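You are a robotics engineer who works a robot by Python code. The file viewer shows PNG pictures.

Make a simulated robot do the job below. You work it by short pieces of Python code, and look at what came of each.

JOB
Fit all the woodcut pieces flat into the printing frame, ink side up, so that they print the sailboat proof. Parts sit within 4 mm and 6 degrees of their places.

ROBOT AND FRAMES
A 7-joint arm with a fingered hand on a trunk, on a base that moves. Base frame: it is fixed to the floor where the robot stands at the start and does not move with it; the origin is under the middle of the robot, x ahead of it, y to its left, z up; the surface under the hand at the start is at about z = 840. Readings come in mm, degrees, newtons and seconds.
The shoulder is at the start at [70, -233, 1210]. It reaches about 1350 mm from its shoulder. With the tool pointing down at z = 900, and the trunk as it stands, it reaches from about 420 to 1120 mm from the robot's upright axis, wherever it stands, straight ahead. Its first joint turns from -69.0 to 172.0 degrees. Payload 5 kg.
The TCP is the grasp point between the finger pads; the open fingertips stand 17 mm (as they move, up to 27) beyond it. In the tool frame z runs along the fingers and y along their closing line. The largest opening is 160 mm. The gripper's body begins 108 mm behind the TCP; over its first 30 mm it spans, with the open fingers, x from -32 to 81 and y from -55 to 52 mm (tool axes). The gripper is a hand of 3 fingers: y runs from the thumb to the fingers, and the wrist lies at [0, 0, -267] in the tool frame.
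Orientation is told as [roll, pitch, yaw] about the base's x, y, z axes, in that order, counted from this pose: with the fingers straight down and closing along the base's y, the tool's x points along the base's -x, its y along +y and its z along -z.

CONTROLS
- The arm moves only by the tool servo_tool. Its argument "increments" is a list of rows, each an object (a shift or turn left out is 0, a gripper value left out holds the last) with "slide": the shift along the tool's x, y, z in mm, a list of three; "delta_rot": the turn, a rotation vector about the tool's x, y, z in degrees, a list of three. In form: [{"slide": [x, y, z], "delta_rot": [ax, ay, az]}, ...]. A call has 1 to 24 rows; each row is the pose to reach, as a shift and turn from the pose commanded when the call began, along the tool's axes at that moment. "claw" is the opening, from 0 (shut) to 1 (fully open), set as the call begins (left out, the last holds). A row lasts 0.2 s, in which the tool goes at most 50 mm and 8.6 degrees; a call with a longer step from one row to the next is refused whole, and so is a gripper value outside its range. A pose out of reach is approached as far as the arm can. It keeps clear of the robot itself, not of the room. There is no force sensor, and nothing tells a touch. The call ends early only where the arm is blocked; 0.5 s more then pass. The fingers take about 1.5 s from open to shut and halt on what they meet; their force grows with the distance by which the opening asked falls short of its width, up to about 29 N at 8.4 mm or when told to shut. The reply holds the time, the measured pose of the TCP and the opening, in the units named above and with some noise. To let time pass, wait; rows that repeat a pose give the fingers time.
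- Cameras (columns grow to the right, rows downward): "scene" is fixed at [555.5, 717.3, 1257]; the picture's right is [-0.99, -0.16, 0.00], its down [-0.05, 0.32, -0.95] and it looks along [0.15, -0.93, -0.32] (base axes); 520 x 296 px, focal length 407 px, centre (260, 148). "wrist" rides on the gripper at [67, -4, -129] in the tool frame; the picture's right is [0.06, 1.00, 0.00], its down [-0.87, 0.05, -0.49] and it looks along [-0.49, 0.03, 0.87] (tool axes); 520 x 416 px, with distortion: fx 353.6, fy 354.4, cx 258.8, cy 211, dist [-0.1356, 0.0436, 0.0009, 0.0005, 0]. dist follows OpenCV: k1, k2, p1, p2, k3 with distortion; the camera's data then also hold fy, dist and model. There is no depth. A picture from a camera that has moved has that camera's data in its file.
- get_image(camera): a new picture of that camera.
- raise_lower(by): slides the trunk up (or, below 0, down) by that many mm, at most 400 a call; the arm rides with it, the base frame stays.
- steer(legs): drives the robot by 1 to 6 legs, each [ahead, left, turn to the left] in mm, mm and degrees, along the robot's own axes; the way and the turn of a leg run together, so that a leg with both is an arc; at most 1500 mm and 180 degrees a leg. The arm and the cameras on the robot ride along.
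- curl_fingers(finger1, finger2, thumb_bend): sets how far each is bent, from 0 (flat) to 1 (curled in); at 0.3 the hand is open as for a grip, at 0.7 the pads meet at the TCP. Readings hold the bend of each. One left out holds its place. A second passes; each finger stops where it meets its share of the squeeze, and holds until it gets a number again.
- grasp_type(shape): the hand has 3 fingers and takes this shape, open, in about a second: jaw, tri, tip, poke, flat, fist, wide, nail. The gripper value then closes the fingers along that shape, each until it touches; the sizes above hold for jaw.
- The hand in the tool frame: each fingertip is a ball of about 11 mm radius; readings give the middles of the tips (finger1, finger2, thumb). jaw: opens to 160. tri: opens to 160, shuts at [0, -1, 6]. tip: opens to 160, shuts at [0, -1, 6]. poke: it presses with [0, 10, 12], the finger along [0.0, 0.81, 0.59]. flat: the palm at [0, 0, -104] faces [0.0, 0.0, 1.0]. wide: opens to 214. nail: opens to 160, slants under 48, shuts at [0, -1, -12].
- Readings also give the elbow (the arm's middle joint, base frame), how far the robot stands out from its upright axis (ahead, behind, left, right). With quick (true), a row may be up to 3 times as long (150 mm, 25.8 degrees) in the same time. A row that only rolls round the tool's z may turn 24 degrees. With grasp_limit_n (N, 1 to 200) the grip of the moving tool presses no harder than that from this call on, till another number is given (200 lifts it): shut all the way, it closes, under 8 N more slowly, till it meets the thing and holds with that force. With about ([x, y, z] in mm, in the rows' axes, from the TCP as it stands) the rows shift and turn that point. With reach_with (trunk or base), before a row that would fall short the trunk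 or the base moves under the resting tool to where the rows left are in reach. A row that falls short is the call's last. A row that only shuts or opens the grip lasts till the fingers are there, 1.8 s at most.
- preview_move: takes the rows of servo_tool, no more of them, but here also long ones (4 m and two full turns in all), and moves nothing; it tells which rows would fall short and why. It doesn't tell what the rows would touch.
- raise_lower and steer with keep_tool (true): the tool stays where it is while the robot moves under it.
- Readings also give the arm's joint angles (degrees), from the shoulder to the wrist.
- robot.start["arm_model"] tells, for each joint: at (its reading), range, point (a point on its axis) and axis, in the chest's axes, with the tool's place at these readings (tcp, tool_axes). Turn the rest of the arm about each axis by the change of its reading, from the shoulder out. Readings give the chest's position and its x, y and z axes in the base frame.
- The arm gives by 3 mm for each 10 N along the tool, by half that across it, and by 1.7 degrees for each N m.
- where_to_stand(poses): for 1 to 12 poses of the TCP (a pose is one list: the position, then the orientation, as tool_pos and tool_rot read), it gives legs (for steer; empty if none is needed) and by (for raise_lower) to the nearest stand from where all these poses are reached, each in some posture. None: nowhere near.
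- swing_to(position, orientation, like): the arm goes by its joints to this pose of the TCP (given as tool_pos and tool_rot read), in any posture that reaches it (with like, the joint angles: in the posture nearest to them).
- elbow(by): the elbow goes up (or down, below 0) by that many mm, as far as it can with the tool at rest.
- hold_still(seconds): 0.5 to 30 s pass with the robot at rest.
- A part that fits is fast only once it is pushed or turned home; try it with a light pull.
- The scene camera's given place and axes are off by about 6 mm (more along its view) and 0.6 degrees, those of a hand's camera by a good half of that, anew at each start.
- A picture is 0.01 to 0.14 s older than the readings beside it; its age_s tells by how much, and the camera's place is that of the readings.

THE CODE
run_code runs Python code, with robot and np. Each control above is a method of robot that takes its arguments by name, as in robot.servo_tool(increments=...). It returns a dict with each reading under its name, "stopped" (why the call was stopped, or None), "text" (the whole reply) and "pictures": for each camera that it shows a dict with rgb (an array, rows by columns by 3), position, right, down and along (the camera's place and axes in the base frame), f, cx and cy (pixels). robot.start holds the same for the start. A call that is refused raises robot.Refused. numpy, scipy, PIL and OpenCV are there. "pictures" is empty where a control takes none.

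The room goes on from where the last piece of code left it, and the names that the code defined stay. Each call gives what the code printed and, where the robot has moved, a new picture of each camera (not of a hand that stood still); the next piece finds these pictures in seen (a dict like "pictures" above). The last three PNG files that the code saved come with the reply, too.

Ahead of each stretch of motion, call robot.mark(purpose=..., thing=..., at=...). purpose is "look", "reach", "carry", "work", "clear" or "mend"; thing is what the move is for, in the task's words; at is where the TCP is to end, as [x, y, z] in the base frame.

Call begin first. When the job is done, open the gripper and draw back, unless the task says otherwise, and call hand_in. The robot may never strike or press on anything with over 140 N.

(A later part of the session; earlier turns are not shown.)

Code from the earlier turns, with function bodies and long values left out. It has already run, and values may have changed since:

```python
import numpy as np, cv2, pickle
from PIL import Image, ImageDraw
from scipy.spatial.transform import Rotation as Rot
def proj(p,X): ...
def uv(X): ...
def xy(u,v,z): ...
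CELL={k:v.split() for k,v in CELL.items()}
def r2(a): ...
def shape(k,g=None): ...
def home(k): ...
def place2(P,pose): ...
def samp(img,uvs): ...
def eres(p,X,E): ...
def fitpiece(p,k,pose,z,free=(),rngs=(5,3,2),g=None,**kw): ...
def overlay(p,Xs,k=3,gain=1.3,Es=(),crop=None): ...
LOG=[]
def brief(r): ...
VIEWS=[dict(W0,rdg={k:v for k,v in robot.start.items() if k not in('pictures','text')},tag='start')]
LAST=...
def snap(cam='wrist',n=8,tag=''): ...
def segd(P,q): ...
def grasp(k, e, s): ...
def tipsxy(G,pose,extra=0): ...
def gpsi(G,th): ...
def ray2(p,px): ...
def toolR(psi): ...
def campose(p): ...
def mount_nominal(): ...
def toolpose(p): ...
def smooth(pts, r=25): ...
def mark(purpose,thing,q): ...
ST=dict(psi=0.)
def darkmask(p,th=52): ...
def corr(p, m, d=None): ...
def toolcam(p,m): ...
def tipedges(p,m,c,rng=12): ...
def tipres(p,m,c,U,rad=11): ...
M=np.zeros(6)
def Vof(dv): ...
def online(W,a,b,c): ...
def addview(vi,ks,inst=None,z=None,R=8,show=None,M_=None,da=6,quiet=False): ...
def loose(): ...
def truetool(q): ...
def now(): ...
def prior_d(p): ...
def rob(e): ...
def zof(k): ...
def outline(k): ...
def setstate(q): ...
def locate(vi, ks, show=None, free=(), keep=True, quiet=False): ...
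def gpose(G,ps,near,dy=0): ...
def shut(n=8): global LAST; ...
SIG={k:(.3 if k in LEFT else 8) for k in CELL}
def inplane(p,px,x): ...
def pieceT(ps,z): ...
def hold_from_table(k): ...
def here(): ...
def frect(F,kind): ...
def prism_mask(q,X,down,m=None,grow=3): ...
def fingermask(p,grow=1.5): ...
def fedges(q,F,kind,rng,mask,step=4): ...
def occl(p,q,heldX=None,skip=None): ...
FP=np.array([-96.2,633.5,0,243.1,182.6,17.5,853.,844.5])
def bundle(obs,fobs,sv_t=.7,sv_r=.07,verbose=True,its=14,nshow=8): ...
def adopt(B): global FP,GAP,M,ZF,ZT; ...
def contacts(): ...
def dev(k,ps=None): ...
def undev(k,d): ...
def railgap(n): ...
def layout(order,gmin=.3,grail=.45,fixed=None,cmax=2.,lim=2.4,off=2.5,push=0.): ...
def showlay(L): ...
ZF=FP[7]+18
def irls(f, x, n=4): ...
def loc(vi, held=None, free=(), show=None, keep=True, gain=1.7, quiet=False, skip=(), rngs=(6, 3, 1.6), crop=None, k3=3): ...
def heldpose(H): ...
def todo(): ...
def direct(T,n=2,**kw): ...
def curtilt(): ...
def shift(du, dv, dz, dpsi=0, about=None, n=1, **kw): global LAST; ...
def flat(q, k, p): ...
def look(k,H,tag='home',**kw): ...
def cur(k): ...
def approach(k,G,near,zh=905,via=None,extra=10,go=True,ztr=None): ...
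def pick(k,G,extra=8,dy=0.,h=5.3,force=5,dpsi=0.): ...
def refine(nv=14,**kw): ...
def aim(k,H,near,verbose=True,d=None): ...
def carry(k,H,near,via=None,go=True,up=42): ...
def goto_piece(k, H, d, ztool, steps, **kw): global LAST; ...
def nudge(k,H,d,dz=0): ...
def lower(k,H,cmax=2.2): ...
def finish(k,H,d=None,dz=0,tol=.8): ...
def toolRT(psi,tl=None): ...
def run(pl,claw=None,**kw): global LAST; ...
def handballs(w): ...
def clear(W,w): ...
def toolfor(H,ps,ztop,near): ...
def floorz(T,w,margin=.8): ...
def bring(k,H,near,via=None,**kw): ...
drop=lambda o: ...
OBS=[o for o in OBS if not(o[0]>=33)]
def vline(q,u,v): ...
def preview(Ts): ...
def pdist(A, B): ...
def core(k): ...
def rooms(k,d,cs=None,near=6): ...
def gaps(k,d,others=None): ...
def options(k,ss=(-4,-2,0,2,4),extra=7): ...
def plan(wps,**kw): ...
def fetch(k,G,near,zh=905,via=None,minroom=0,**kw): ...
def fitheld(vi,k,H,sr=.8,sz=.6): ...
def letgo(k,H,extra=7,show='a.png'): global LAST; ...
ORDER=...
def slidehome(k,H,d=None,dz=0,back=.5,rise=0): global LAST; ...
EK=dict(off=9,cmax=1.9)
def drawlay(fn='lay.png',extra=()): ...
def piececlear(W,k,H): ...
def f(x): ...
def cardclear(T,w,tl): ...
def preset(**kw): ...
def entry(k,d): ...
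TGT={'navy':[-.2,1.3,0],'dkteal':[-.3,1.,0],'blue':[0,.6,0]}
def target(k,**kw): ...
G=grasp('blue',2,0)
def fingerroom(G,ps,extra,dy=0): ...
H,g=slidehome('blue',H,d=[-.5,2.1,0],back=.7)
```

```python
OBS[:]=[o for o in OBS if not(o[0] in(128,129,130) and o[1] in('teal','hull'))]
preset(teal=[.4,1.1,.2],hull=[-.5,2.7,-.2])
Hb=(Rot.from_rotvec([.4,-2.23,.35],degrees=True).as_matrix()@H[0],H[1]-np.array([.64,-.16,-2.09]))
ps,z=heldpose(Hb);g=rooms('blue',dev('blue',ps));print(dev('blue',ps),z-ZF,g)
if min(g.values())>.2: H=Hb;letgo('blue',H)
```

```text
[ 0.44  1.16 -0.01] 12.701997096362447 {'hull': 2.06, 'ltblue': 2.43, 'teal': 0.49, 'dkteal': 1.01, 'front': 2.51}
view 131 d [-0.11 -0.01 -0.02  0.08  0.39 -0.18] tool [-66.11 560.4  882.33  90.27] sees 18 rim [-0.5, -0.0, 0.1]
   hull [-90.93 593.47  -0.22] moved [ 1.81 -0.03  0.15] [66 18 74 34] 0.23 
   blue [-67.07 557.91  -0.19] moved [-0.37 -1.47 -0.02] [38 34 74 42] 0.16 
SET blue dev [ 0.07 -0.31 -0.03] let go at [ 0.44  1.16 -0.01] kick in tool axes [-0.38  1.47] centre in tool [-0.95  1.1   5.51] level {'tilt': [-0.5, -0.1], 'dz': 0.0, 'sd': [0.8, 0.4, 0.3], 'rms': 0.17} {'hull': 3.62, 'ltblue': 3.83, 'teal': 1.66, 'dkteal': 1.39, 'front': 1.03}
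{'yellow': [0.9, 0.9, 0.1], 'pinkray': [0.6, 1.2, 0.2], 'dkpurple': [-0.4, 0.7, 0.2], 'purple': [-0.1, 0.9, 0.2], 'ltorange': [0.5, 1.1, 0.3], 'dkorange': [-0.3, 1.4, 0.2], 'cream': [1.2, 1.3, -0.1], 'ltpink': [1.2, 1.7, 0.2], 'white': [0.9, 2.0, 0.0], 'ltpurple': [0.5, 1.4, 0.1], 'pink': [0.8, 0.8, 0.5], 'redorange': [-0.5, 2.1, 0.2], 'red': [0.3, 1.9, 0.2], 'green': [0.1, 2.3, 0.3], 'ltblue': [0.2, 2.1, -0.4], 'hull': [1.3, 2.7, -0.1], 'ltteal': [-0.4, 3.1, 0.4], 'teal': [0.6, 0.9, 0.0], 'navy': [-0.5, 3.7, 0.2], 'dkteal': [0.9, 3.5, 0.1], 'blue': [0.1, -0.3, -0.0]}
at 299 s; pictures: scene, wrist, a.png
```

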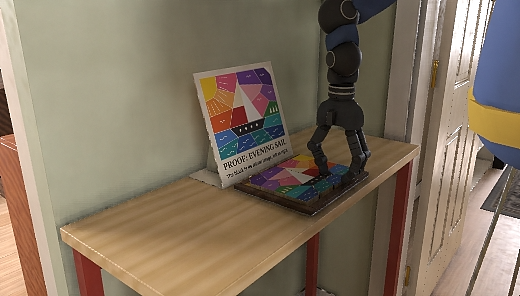

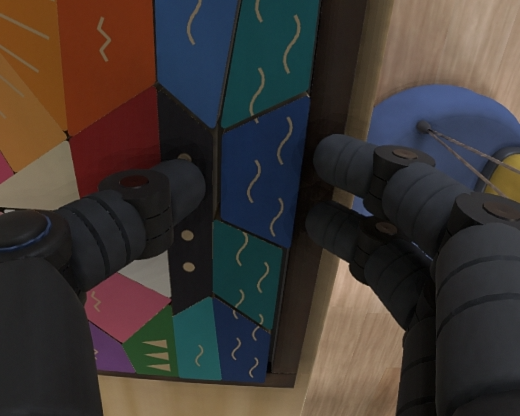

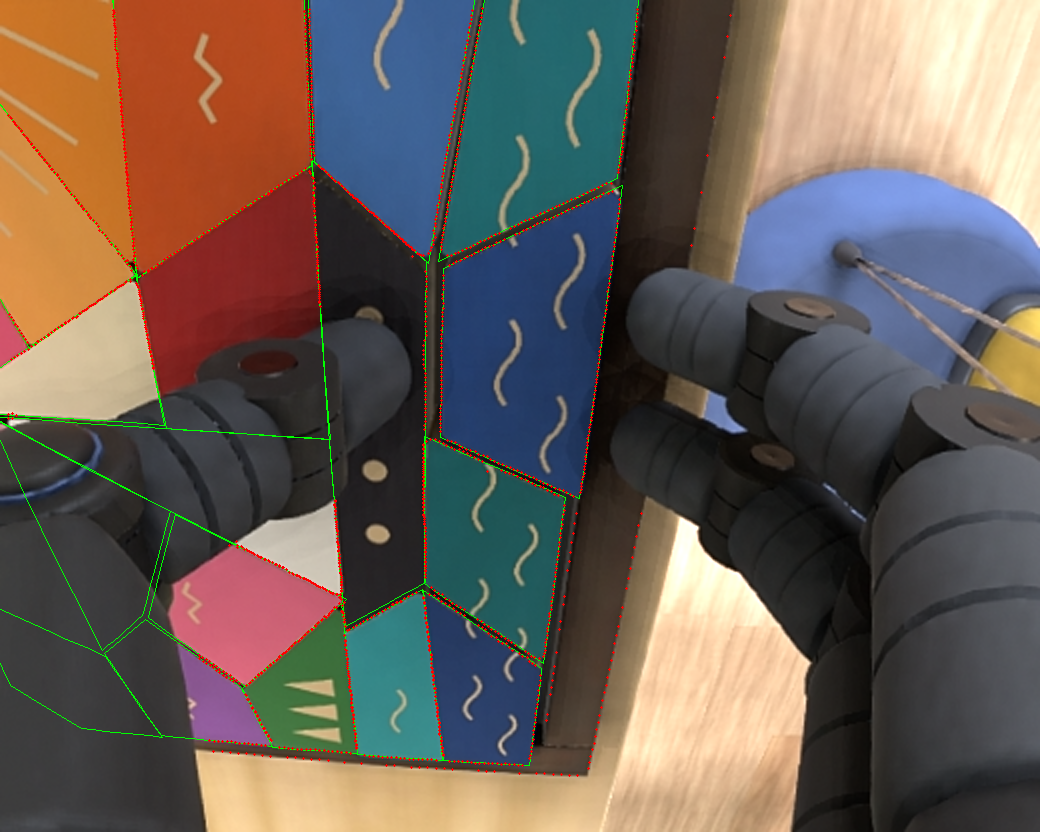

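```python
preset(hull=[0,2.7,-.2])
TL=np.array([3.,0,0]);a=here();w=LAST['grip_width'];y=w/2+11
tip=FP[:2]+r2(FP[2])@np.array([-51.,-43.]);T=np.array([tip[0],tip[1]+y,883.1,90.])
pl=plan([(a[0],a[1],895,a[3]),(T[0],T[1],895,90),T],r=9,vmax=30,v0=7,v1=3,acc=7);print(pl[3].round(1),clear(pl[3],w))
mark('mend','woodcut pieces',T);run(pl)
p=snap(tag='tips on');q=loc(len(VIEWS)-1,keep=False,show='a.png',k3=2);print(LAST['fingertips'],LAST['bend'])
```

```text
[[ -66.4  560.6  889.1   90.3]
 [ -75.   567.   895.    90.2]
 [ -91.3  579.2  895.    90.2]
 [-113.   595.5  895.    90.1]
 [-131.7  609.4  895.    90.1]
 [-144.8  619.2  894.1   90. ]
 [-148.2  621.7  886.    90. ]
 [-148.2  621.7  883.1   90. ]] {'card': 96.6, 'back': 213.0, 'right': 379.4}
stop: None t 300.8 uvz [-149.6  620.1] 884.3 rot [-2.7, 0.0, 60.6] w 41.2 q [86.7, 47.8, -118.0, 120.1, -63.3, -19.5, -20.5] elb [221. 512.] 1434.0
view 132 d [-0.07  0.03  0.04  0.62  0.27  0.06] tool [-148.87  621.57  884.31   89.88] sees 15 rim [0.2, -0.6, 0.0]
[[15.8, 31.1, 6.4], [-15.0, 31.9, 7.4], [0.4, -33.6, 5.1]] [0.6, 0.59, 0.6]
at 301 s; pictures: scene, wrist, a.png
```

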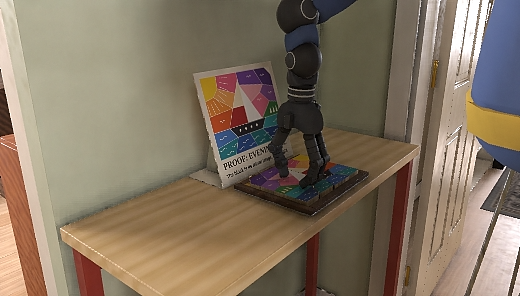

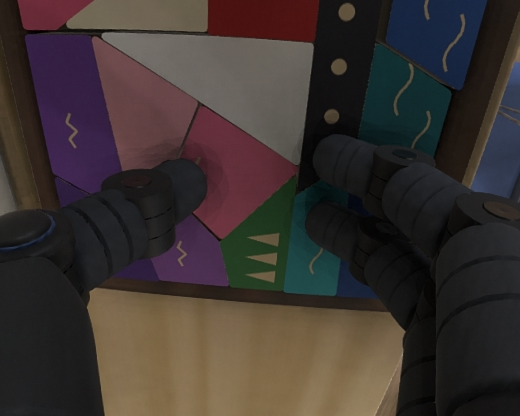

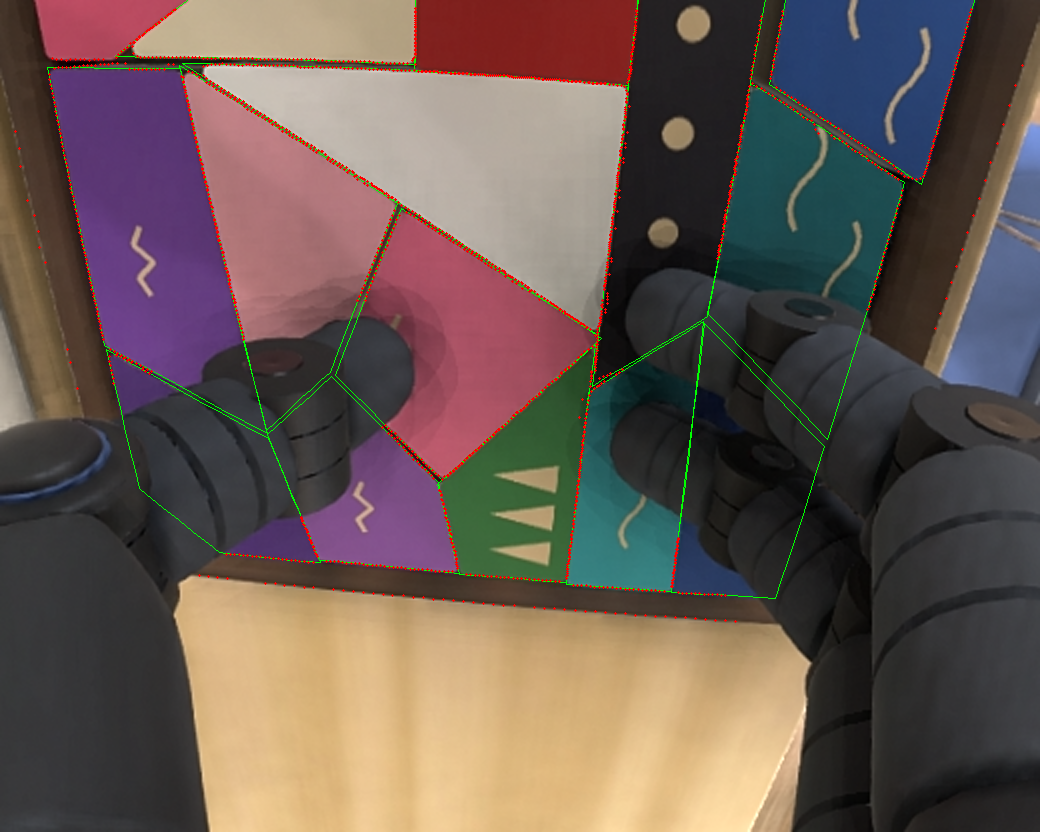

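```python
R,t,psi=now();mark('mend','woodcut pieces',here()+[0,-3,-1.8,0])
rows=[dict(slide=[round(float(x),2) for x in R.T@xy(0,dv,dz)]) for dv,dz in((0,-1.8),(-1.2,-1.8),(-2.4,-1.8),(-3.1,-1.8))]
LAST=robot.servo_tool(increments=rows);LOG.append({k:v for k,v in LAST.items() if k!='pictures'});ST['t']=t+xy(0,-3.1,-1.8);brief(LAST);print(LAST['fingertips'])
for j in('hull','ltteal','navy','dkteal'): SIG[j]=.9
p=snap(tag='drawn');q=loc(len(VIEWS)-1,keep=False,show='a.png',k3=2,rngs=(9,4,1.6));print({j:dev(j).round(1).tolist() for j in('hull','ltteal','navy','dkteal','blue','green','white')})
```

```text
stop: None t 302.0 uvz [-150.   618.5] 883.1 rot [-2.7, 0.0, 60.6] w 41.8 q [86.6, 47.9, -118.0, 120.2, -63.3, -19.7, -20.5] elb [221. 511.] 1431.4
[[14.2, 30.7, 5.9], [-15.4, 31.6, 5.0], [0.4, -33.6, 5.1]]
view 133 d [-0.    0.01  0.05 -0.24 -0.19  0.33] tool [-148.91  619.61  883.32   89.82] sees 15 rim [0.1, -0.6, 0.0]
{'hull': [0.2, 2.7, 0.0], 'ltteal': [-0.6, 3.2, 0.4], 'navy': [-0.5, 3.7, 0.2], 'dkteal': [0.7, 3.3, 0.0], 'blue': [0.2, -0.4, -0.2], 'green': [0.2, 2.5, 0.3], 'white': [0.9, 2.0, -0.0]}
at 302 s; pictures: scene, wrist, a.png
```

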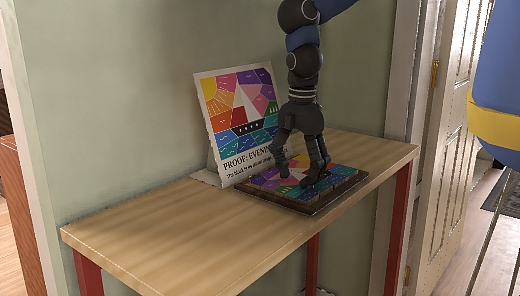

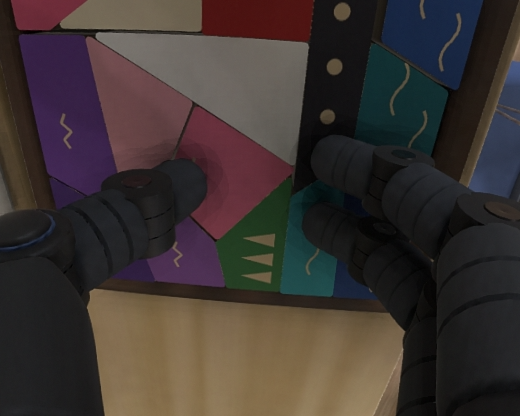

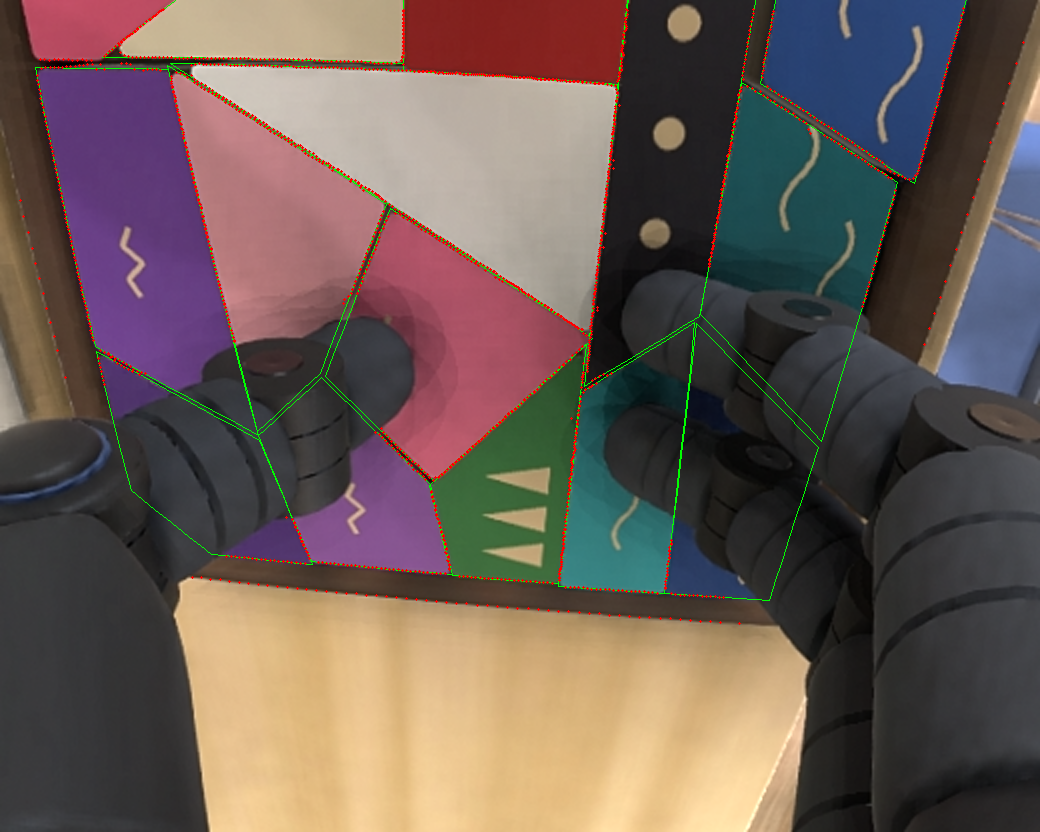

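```python
R,t,psi=now();mark('mend','woodcut pieces',here()+[0,-3,0,0])
rows=[dict(slide=[round(float(x),2) for x in R.T@xy(0,dv,dz)]) for dv,dz in((-1.2,0),(-2.4,0),(-3.2,0))]
LAST=robot.servo_tool(increments=rows);LOG.append({k:v for k,v in LAST.items() if k!='pictures'});ST['t']=t+xy(0,-3.2,0);brief(LAST);print(LAST['fingertips'])
for j in('hull','ltteal','navy','dkteal'): SIG[j]=.9
p=snap(tag='drawn');q=loc(len(VIEWS)-1,keep=False,show='a.png',k3=2,rngs=(9,4,1.6));print({j:dev(j).round(1).tolist() for j in('hull','ltteal','navy','dkteal','blue','green','white')})
```

```text
stop: None t 303.1 uvz [-150.   618.1] 883.3 rot [-2.7, 0.0, 60.6] w 42.0 q [86.6, 47.9, -118.0, 120.5, -63.3, -19.8, -20.3] elb [221. 511.] 1431.4
[[14.2, 30.7, 5.9], [-15.4, 31.6, 5.0], [0.4, -33.6, 5.1]]
view 134 d [-0.09  0.03  0.   -1.16  0.31  0.27] tool [-149.11  617.4   883.55   89.8 ] sees 15 rim [-0.1, -0.6, 0.0]
   hull [-93.08 593.44  -0.21] moved [-1.07 -0.1  -0.06] [110  11  66   0] 0.36 
{'hull': [-0.8, 2.6, -0.0], 'ltteal': [-0.5, 3.0, 0.3], 'navy': [-0.5, 3.6, 0.4], 'dkteal': [0.6, 3.2, -0.0], 'blue': [0.1, -0.3, -0.2], 'green': [0.2, 2.3, 0.3], 'white': [0.9, 2.0, -0.1]}
at 303 s; pictures: scene, wrist, a.png
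```

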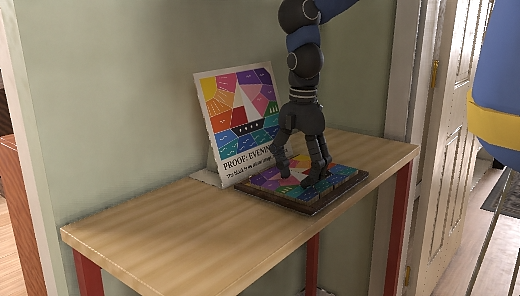

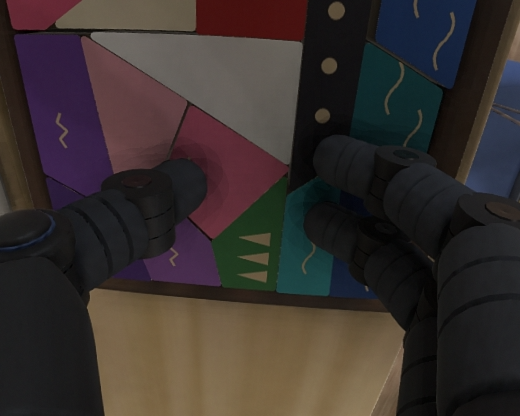

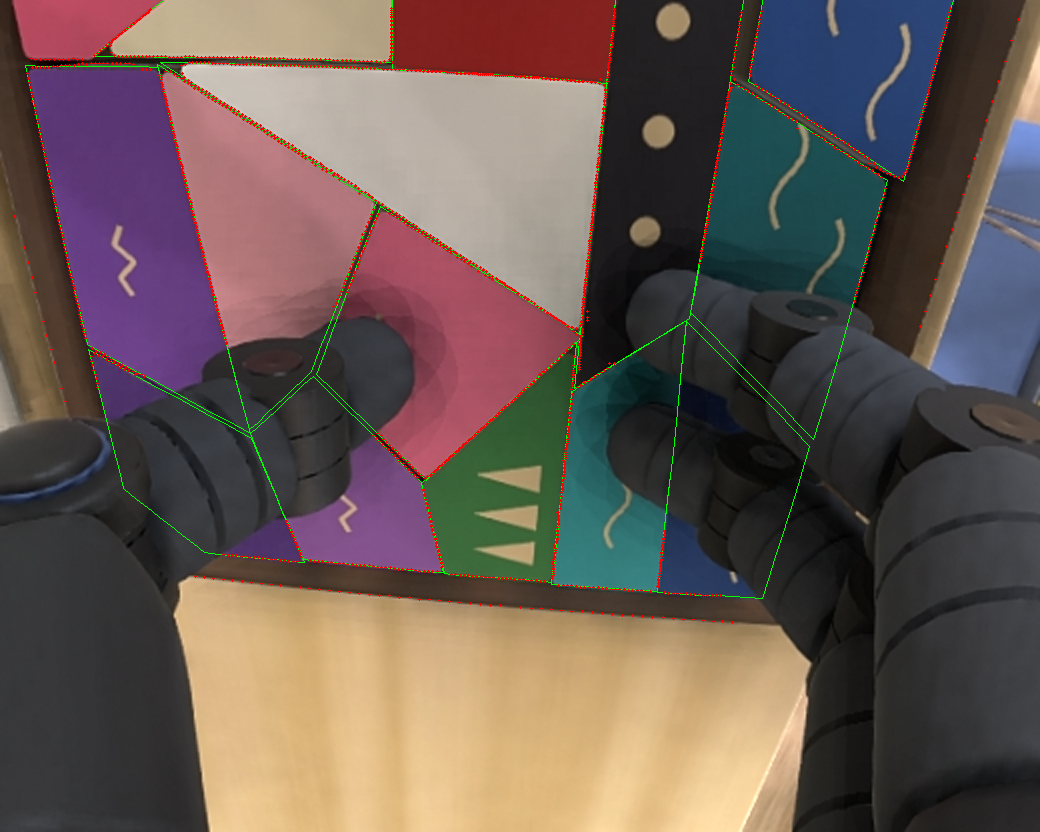

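```python
R,t,psi=now();mark('mend','woodcut pieces',here()+[0,-3.4,4,0])
st=((0,-2),(0,-3.6),(-1.7,-3.6),(-3.4,-3.6),(-3.4,-2.6),(-3.4,-1.2),(-3.4,.5),(-3.4,4))
rows=[dict(slide=[round(float(x),2) for x in R.T@xy(0,dv,dz)]) for dv,dz in st]
LAST=robot.servo_tool(increments=rows);LOG.append({k:v for k,v in LAST.items() if k!='pictures'});ST['t']=t+xy(0,-3.4,4);brief(LAST);print(LAST['fingertips'])
for j in('hull','ltteal','navy','dkteal'): SIG[j]=.9
p=snap(tag='drawn');q=loc(len(VIEWS)-1,keep=False,show='a.png',k3=2,rngs=(9,4,1.6));print({j:dev(j).round(1).tolist() for j in('hull','ltteal','navy','dkteal','blue','green','white')})
```

```text
stop: None t 305.3 uvz [-147.7  611.5] 886.8 rot [-2.7, 0.1, 60.6] w 44.0 q [86.8, 48.0, -118.6, 121.1, -63.1, -20.2, -19.9] elb [223. 508.] 1436.6
[[15.1, 36.7, 6.9], [-15.2, 34.9, 6.5], [0.4, -33.6, 5.1]]
view 135 d [-0.06  0.03 -0.02  0.61  1.11 -0.38] tool [-148.32  612.68  885.91   89.77] sees 15 rim [0.1, -0.4, 0.0]
   hull [-94.45 592.29  -0.16] moved [-1.37 -1.15  0.05] [81 23 65  0] 0.41 
   ltteal [-183.8   589.02   -0.48] moved [-0.25 -2.08 -0.65] [44 22 21 16] 0.3 
   blue [-66.86 557.24  -0.19] moved [ 0.15 -0.67  0.2 ] [19 42 52  0] 0.18 
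   dkteal [-124.31  558.37   -0.28] moved [ 0.38 -4.25 -0.08] [39  0 26 39] 0.18 
   navy [-183.9   561.27    0.29] moved [ 0.08 -2.42  0.09] [18 19  0  0] 0.36 WEAK
{'hull': [-2.2, 1.5, 0.0], 'ltteal': [-0.8, 0.9, -0.3], 'navy': [-0.4, 1.2, 0.5], 'dkteal': [1.0, -1.0, -0.1], 'blue': [0.3, -1.0, -0.0], 'green': [0.2, 2.4, 0.4], 'white': [0.9, 2.1, -0.1]}
at 305 s; pictures: scene, wrist, a.png
```

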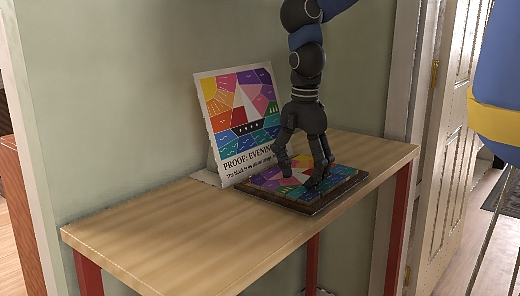

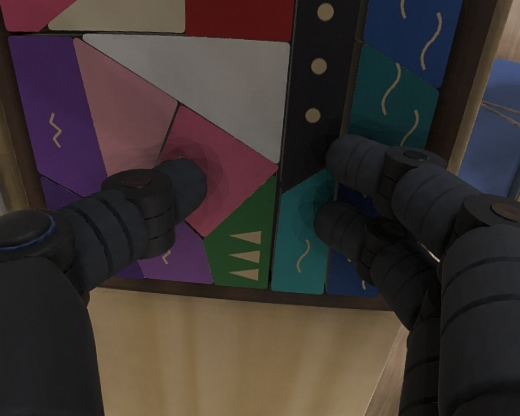

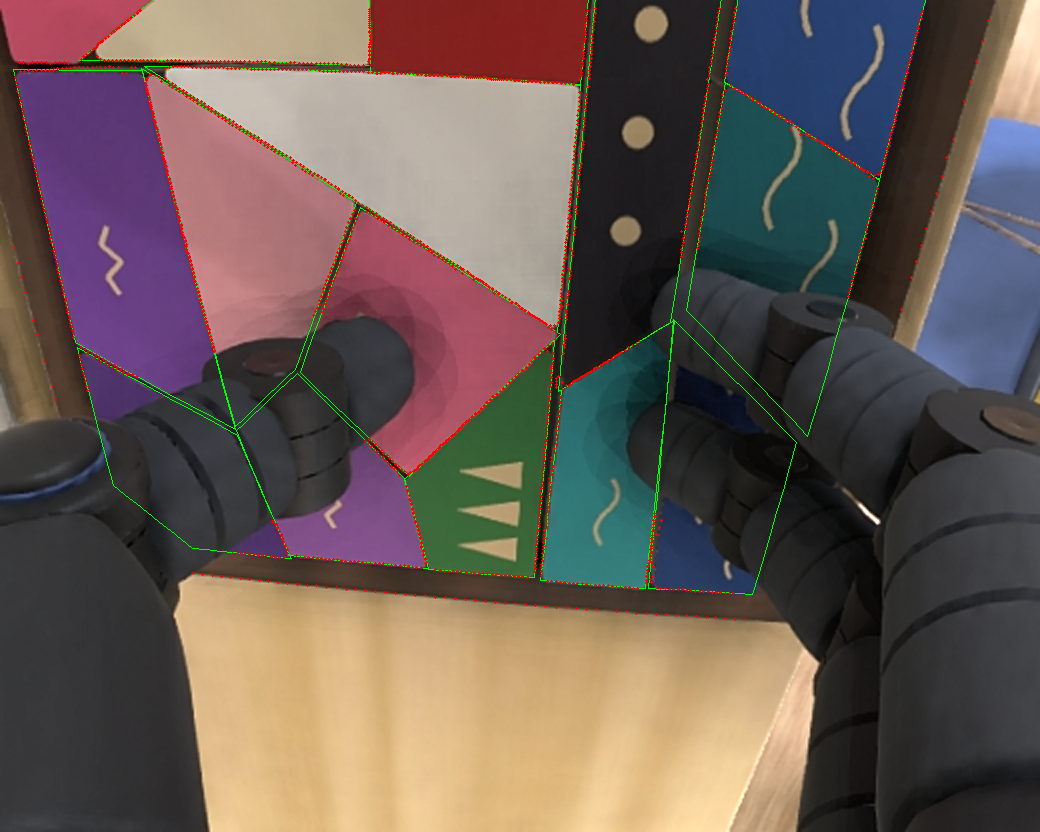

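```python
TL=np.zeros(3);a=here();T=np.array([-20.,618,1005,90])
pl=plan([(a[0],a[1],935,90),T],r=35,v0=16,v1=14);print(pl[3].round(0),clear(pl[3],160))
mark('clear','woodcut pieces',T);run(pl,claw=1.)
p=snap(tag='final');overlay(corr(p,M,prior_d(p)),[],2,1.5).save('a.png')
```

```text
[[-148.  613.  899.   90.]
 [-144.  613.  924.   90.]
 [-118.  614.  952.   90.]
 [ -84.  615.  970.   90.]
 [ -51.  617.  988.   90.]
 [ -30.  618. 1000.   90.]
 [ -20.  618. 1005.   90.]] {'card': 63.8, 'back': 188.1, 'right': 333.0}
stop: None t 307.1 uvz [-20.4 616.4] 1004.8 rot [-0.1, -0.2, 61.1] w 159.4 q [99.3, 63.2, -116.9, 123.6, -72.0, -6.9, -31.5] elb [313. 391.] 1503.2
at 307 s; pictures: scene, wrist, a.png
```

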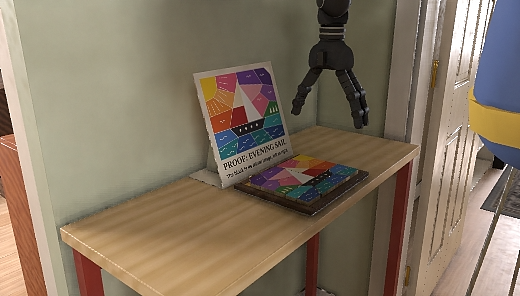

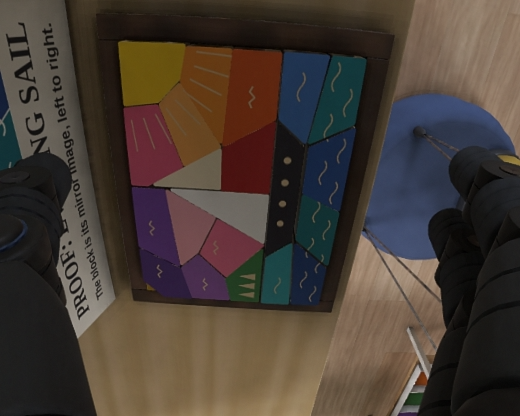

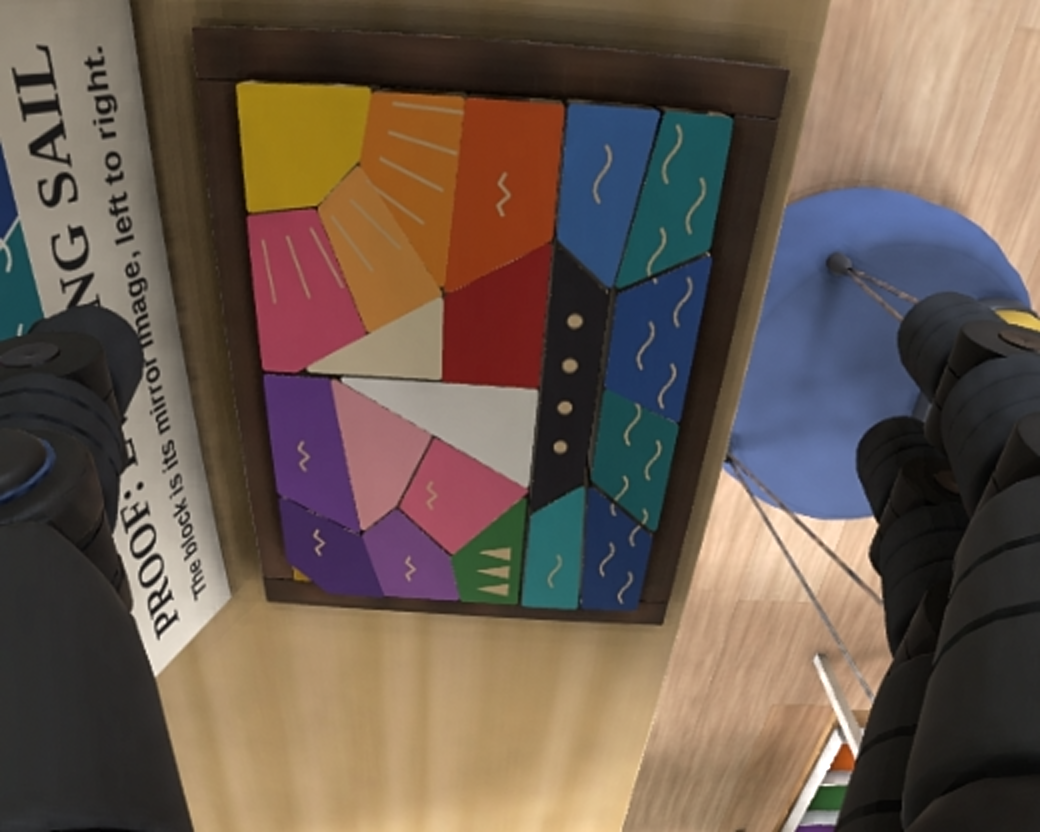

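```python
preset(hull=[-.6,1.4,0],navy=[-.4,.3,0])
for j in('hull','ltteal','navy','dkteal','blue'): SIG[j]=.9
vi=len(VIEWS)-1;p=VIEWS[vi];q=loc(vi,keep=False,rngs=(4,2,1.2))
for k in ORDER:
    d=dev(k);print(f"{k:10s} off {np.hypot(*d[:2]):.1f} mm {d.round(1)}",flat(q,k,p))
# rectified top view at the height of the tops, with the nominal places drawn in
S=4;gx,gy=np.meshgrid(np.arange(-145,145,1/S),np.arange(115,-115,-1/S));Pn=np.c_[gx.ravel(),gy.ravel()]@r2(FP[2]).T+FP[:2]
X=np.outer(Pn[:,0],xy(1,0,0))+np.outer(Pn[:,1],xy(0,1,0))+[0,0,ZF];U=proj(q,X).astype(np.float32)
im=cv2.remap(p['rgb'],U[:,0].reshape(gx.shape),U[:,1].reshape(gx.shape),cv2.INTER_CUBIC);im=Image.fromarray(np.clip(im*1.7,0,255).astype(np.uint8));dr=ImageDraw.Draw(im)
for k in CELL: dr.polygon([((x+145)*S,(115-y)*S) for x,y in place2(shape(k),np.r_[home(k),0])],outline=(0,255,0))
im.save('a.png')
sc=np.mean([robot.get_image(camera='scene')['pictures']['scene']['rgb'] for i in range(4)],0);Image.fromarray(np.clip(sc[55:225,180:380]*1.4,0,255).astype(np.uint8)).resize((1200,1020),Image.BICUBIC).save('b.png')
```

```text
view 136 d [-0.03  0.02  0.03  0.27  0.57  0.63] tool [ -20.63  617.62 1005.09   90.36] sees 21 rim [-0.3, -0.3, -0.6, -0.0]
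   hull [-91.3  592.75  -0.57] moved [ 1.54  0.54 -0.4 ] [62 12 39 15] 0.82 WEAK
   ltblue [ -5.77 587.91  -0.03] moved [ 0.17 -0.45  0.51] [30 15 43 19] 0.21 
   navy [-183.73  560.83    0.48] moved [0.16 0.44 0.64] [27 10 15 16] 0.6 
yellow     off 1.3 mm [1.1 0.7 0.2] {'tilt': [0.6, 1.1], 'dz': -0.2, 'sd': [1.8, 1.5, 1.7], 'rms': 0.16}
pinkray    off 1.3 mm [0.7 1.  0.1] {'tilt': [1.4, -0.3], 'dz': -0.6, 'sd': [1.1, 1.2, 1.6], 'rms': 0.2}
dkpurple   off 1.0 mm [-0.5  0.9  0. ] {'tilt': [-0.1, -0.2], 'dz': -0.1, 'sd': [1.2, 1.4, 2.8], 'rms': 0.18}
purple     off 1.0 mm [0.  1.  0.2] {'tilt': [-0.0, -0.5], 'dz': 1.2, 'sd': [1.5, 1.1, 2.8], 'rms': 0.14}
ltorange   off 1.3 mm [0.6 1.2 0.2] {'tilt': [-0.9, -0.8], 'dz': -0.0, 'sd': [1.5, 2.2, 2.0], 'rms': 0.19}
dkorange   off 1.5 mm [-0.3  1.5  0.1] {'tilt': [-1.6, -0.2], 'dz': 0.8, 'sd': [3.6, 2.3, 2.3], 'rms': 0.2}
cream      off 2.0 mm [1.4 1.4 0.1] {'tilt': [1.2, -0.8], 'dz': -0.6, 'sd': [1.9, 2.9, 3.6], 'rms': 0.09}
ltpink     off 2.2 mm [1.4 1.7 0.2] {'tilt': [-0.1, -0.1], 'dz': 1.8, 'sd': [1.8, 0.9, 2.0], 'rms': 0.12}
white      off 2.3 mm [ 0.9  2.1 -0.1] {'tilt': [1.1, 1.3], 'dz': -2.8, 'sd': [1.6, 1.3, 2.0], 'rms': 0.14}
ltpurple   off 1.9 mm [ 0.4  1.8 -0.1] {'tilt': [-0.2, -0.7], 'dz': 0.2, 'sd': [1.2, 1.2, 2.9], 'rms': 0.13}
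pink       off 1.3 mm [0.8 1.1 0.5] {'tilt': [0.0, 0.7], 'dz': -0.4, 'sd': [1.4, 1.2, 2.5], 'rms': 0.12}
redorange  off 2.2 mm [-0.5  2.2  0.3] {'tilt': [-1.0, 2.0], 'dz': -0.1, 'sd': [3.4, 1.8, 1.0], 'rms': 0.31}
red        off 1.8 mm [ 0.2  1.7 -0.2] {'tilt': [-0.1, -2.1], 'dz': 4.4, 'sd': [1.7, 1.1, 1.5], 'rms': 0.22}
green      off 2.5 mm [0.1 2.5 0.4] {'tilt': [-0.1, -0.2], 'dz': -1.1, 'sd': [1.9, 1.2, 2.9], 'rms': 0.1}
ltblue     off 1.7 mm [0.3 1.6 0.1] {'tilt': [0.6, 0.4], 'dz': 0.7, 'sd': [3.3, 2.3, 1.9], 'rms': 0.19}
hull       off 1.5 mm [-0.6  1.4  0. ] {'tilt': [0.1, 0.5], 'dz': 8.4, 'sd': [3.7, 1.2, 2.4], 'rms': 0.4}
ltteal     off 1.1 mm [-0.7  0.9 -0.3] {'tilt': [-0.1, -0.7], 'dz': 4.1, 'sd': [2.4, 0.8, 2.5], 'rms': 0.2}
teal       off 1.2 mm [0.7 1.  0.2] {'tilt': [0.4, 1.1], 'dz': 1.0, 'sd': [1.9, 2.9, 2.2], 'rms': 0.18}
navy       off 0.8 mm [-0.2  0.7  0.6] {'tilt': [-3.0, -0.4], 'dz': 4.9, 'sd': [2.2, 1.0, 2.5], 'rms': 0.19}
dkteal     off 1.2 mm [ 0.7 -1.  -0.1] {'tilt': [-0.2, 0.5], 'dz': -0.3, 'sd': [1.8, 1.2, 2.3], 'rms': 0.11}
blue       off 0.8 mm [ 0.1 -0.8  0.1] {'tilt': [-0.6, -0.1], 'dz': -0.5, 'sd': [1.7, 1.1, 1.8], 'rms': 0.18}
at 307 s; pictures: a.png, b.png
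```

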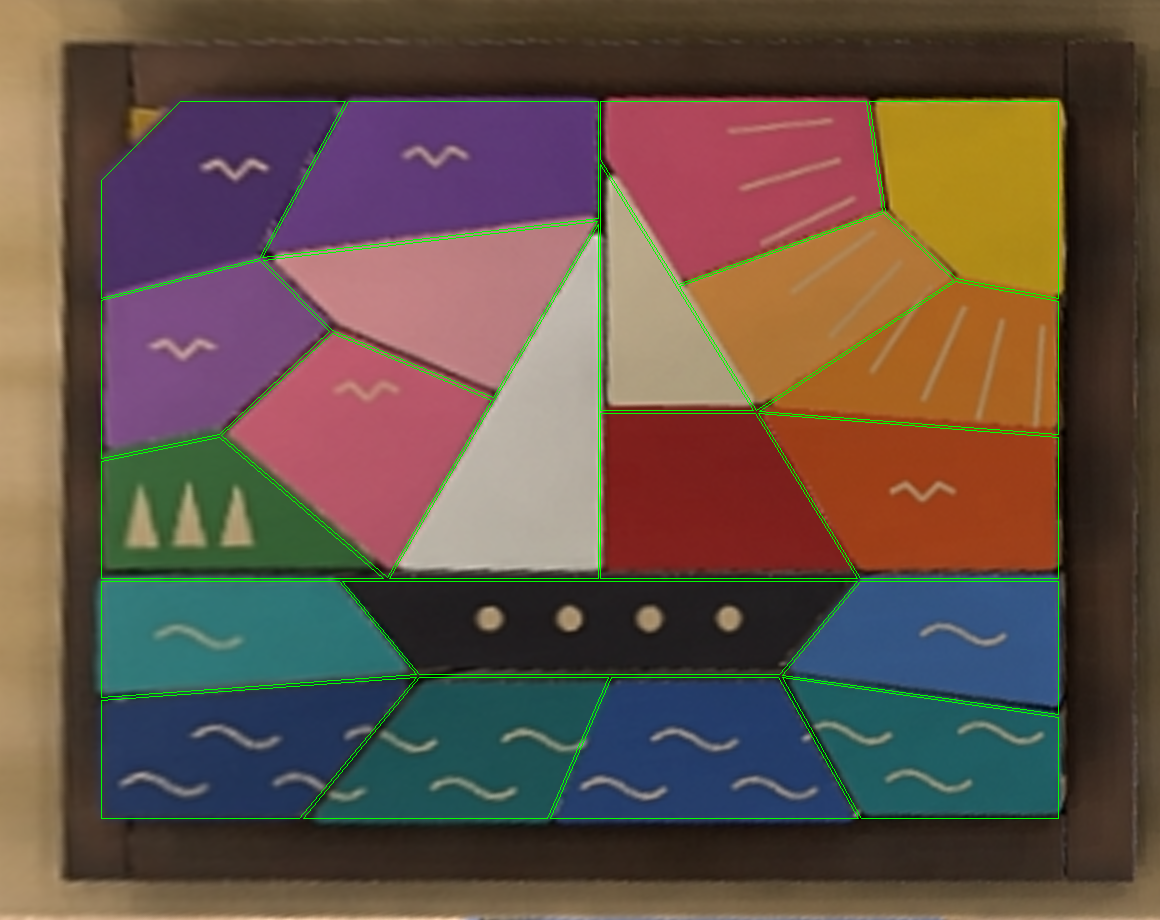

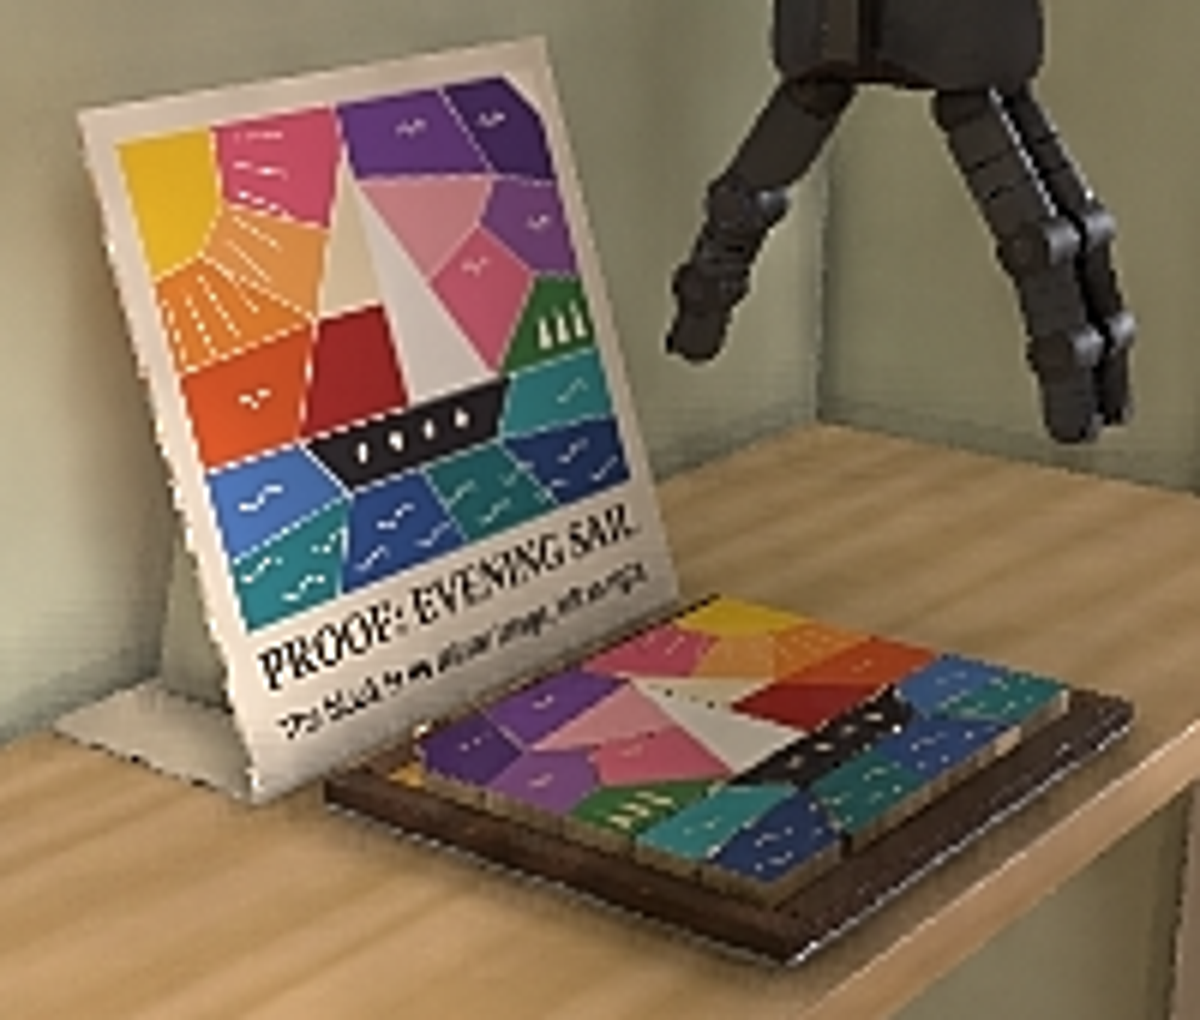

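Request:
hand_in()

```text
Handed in.
```

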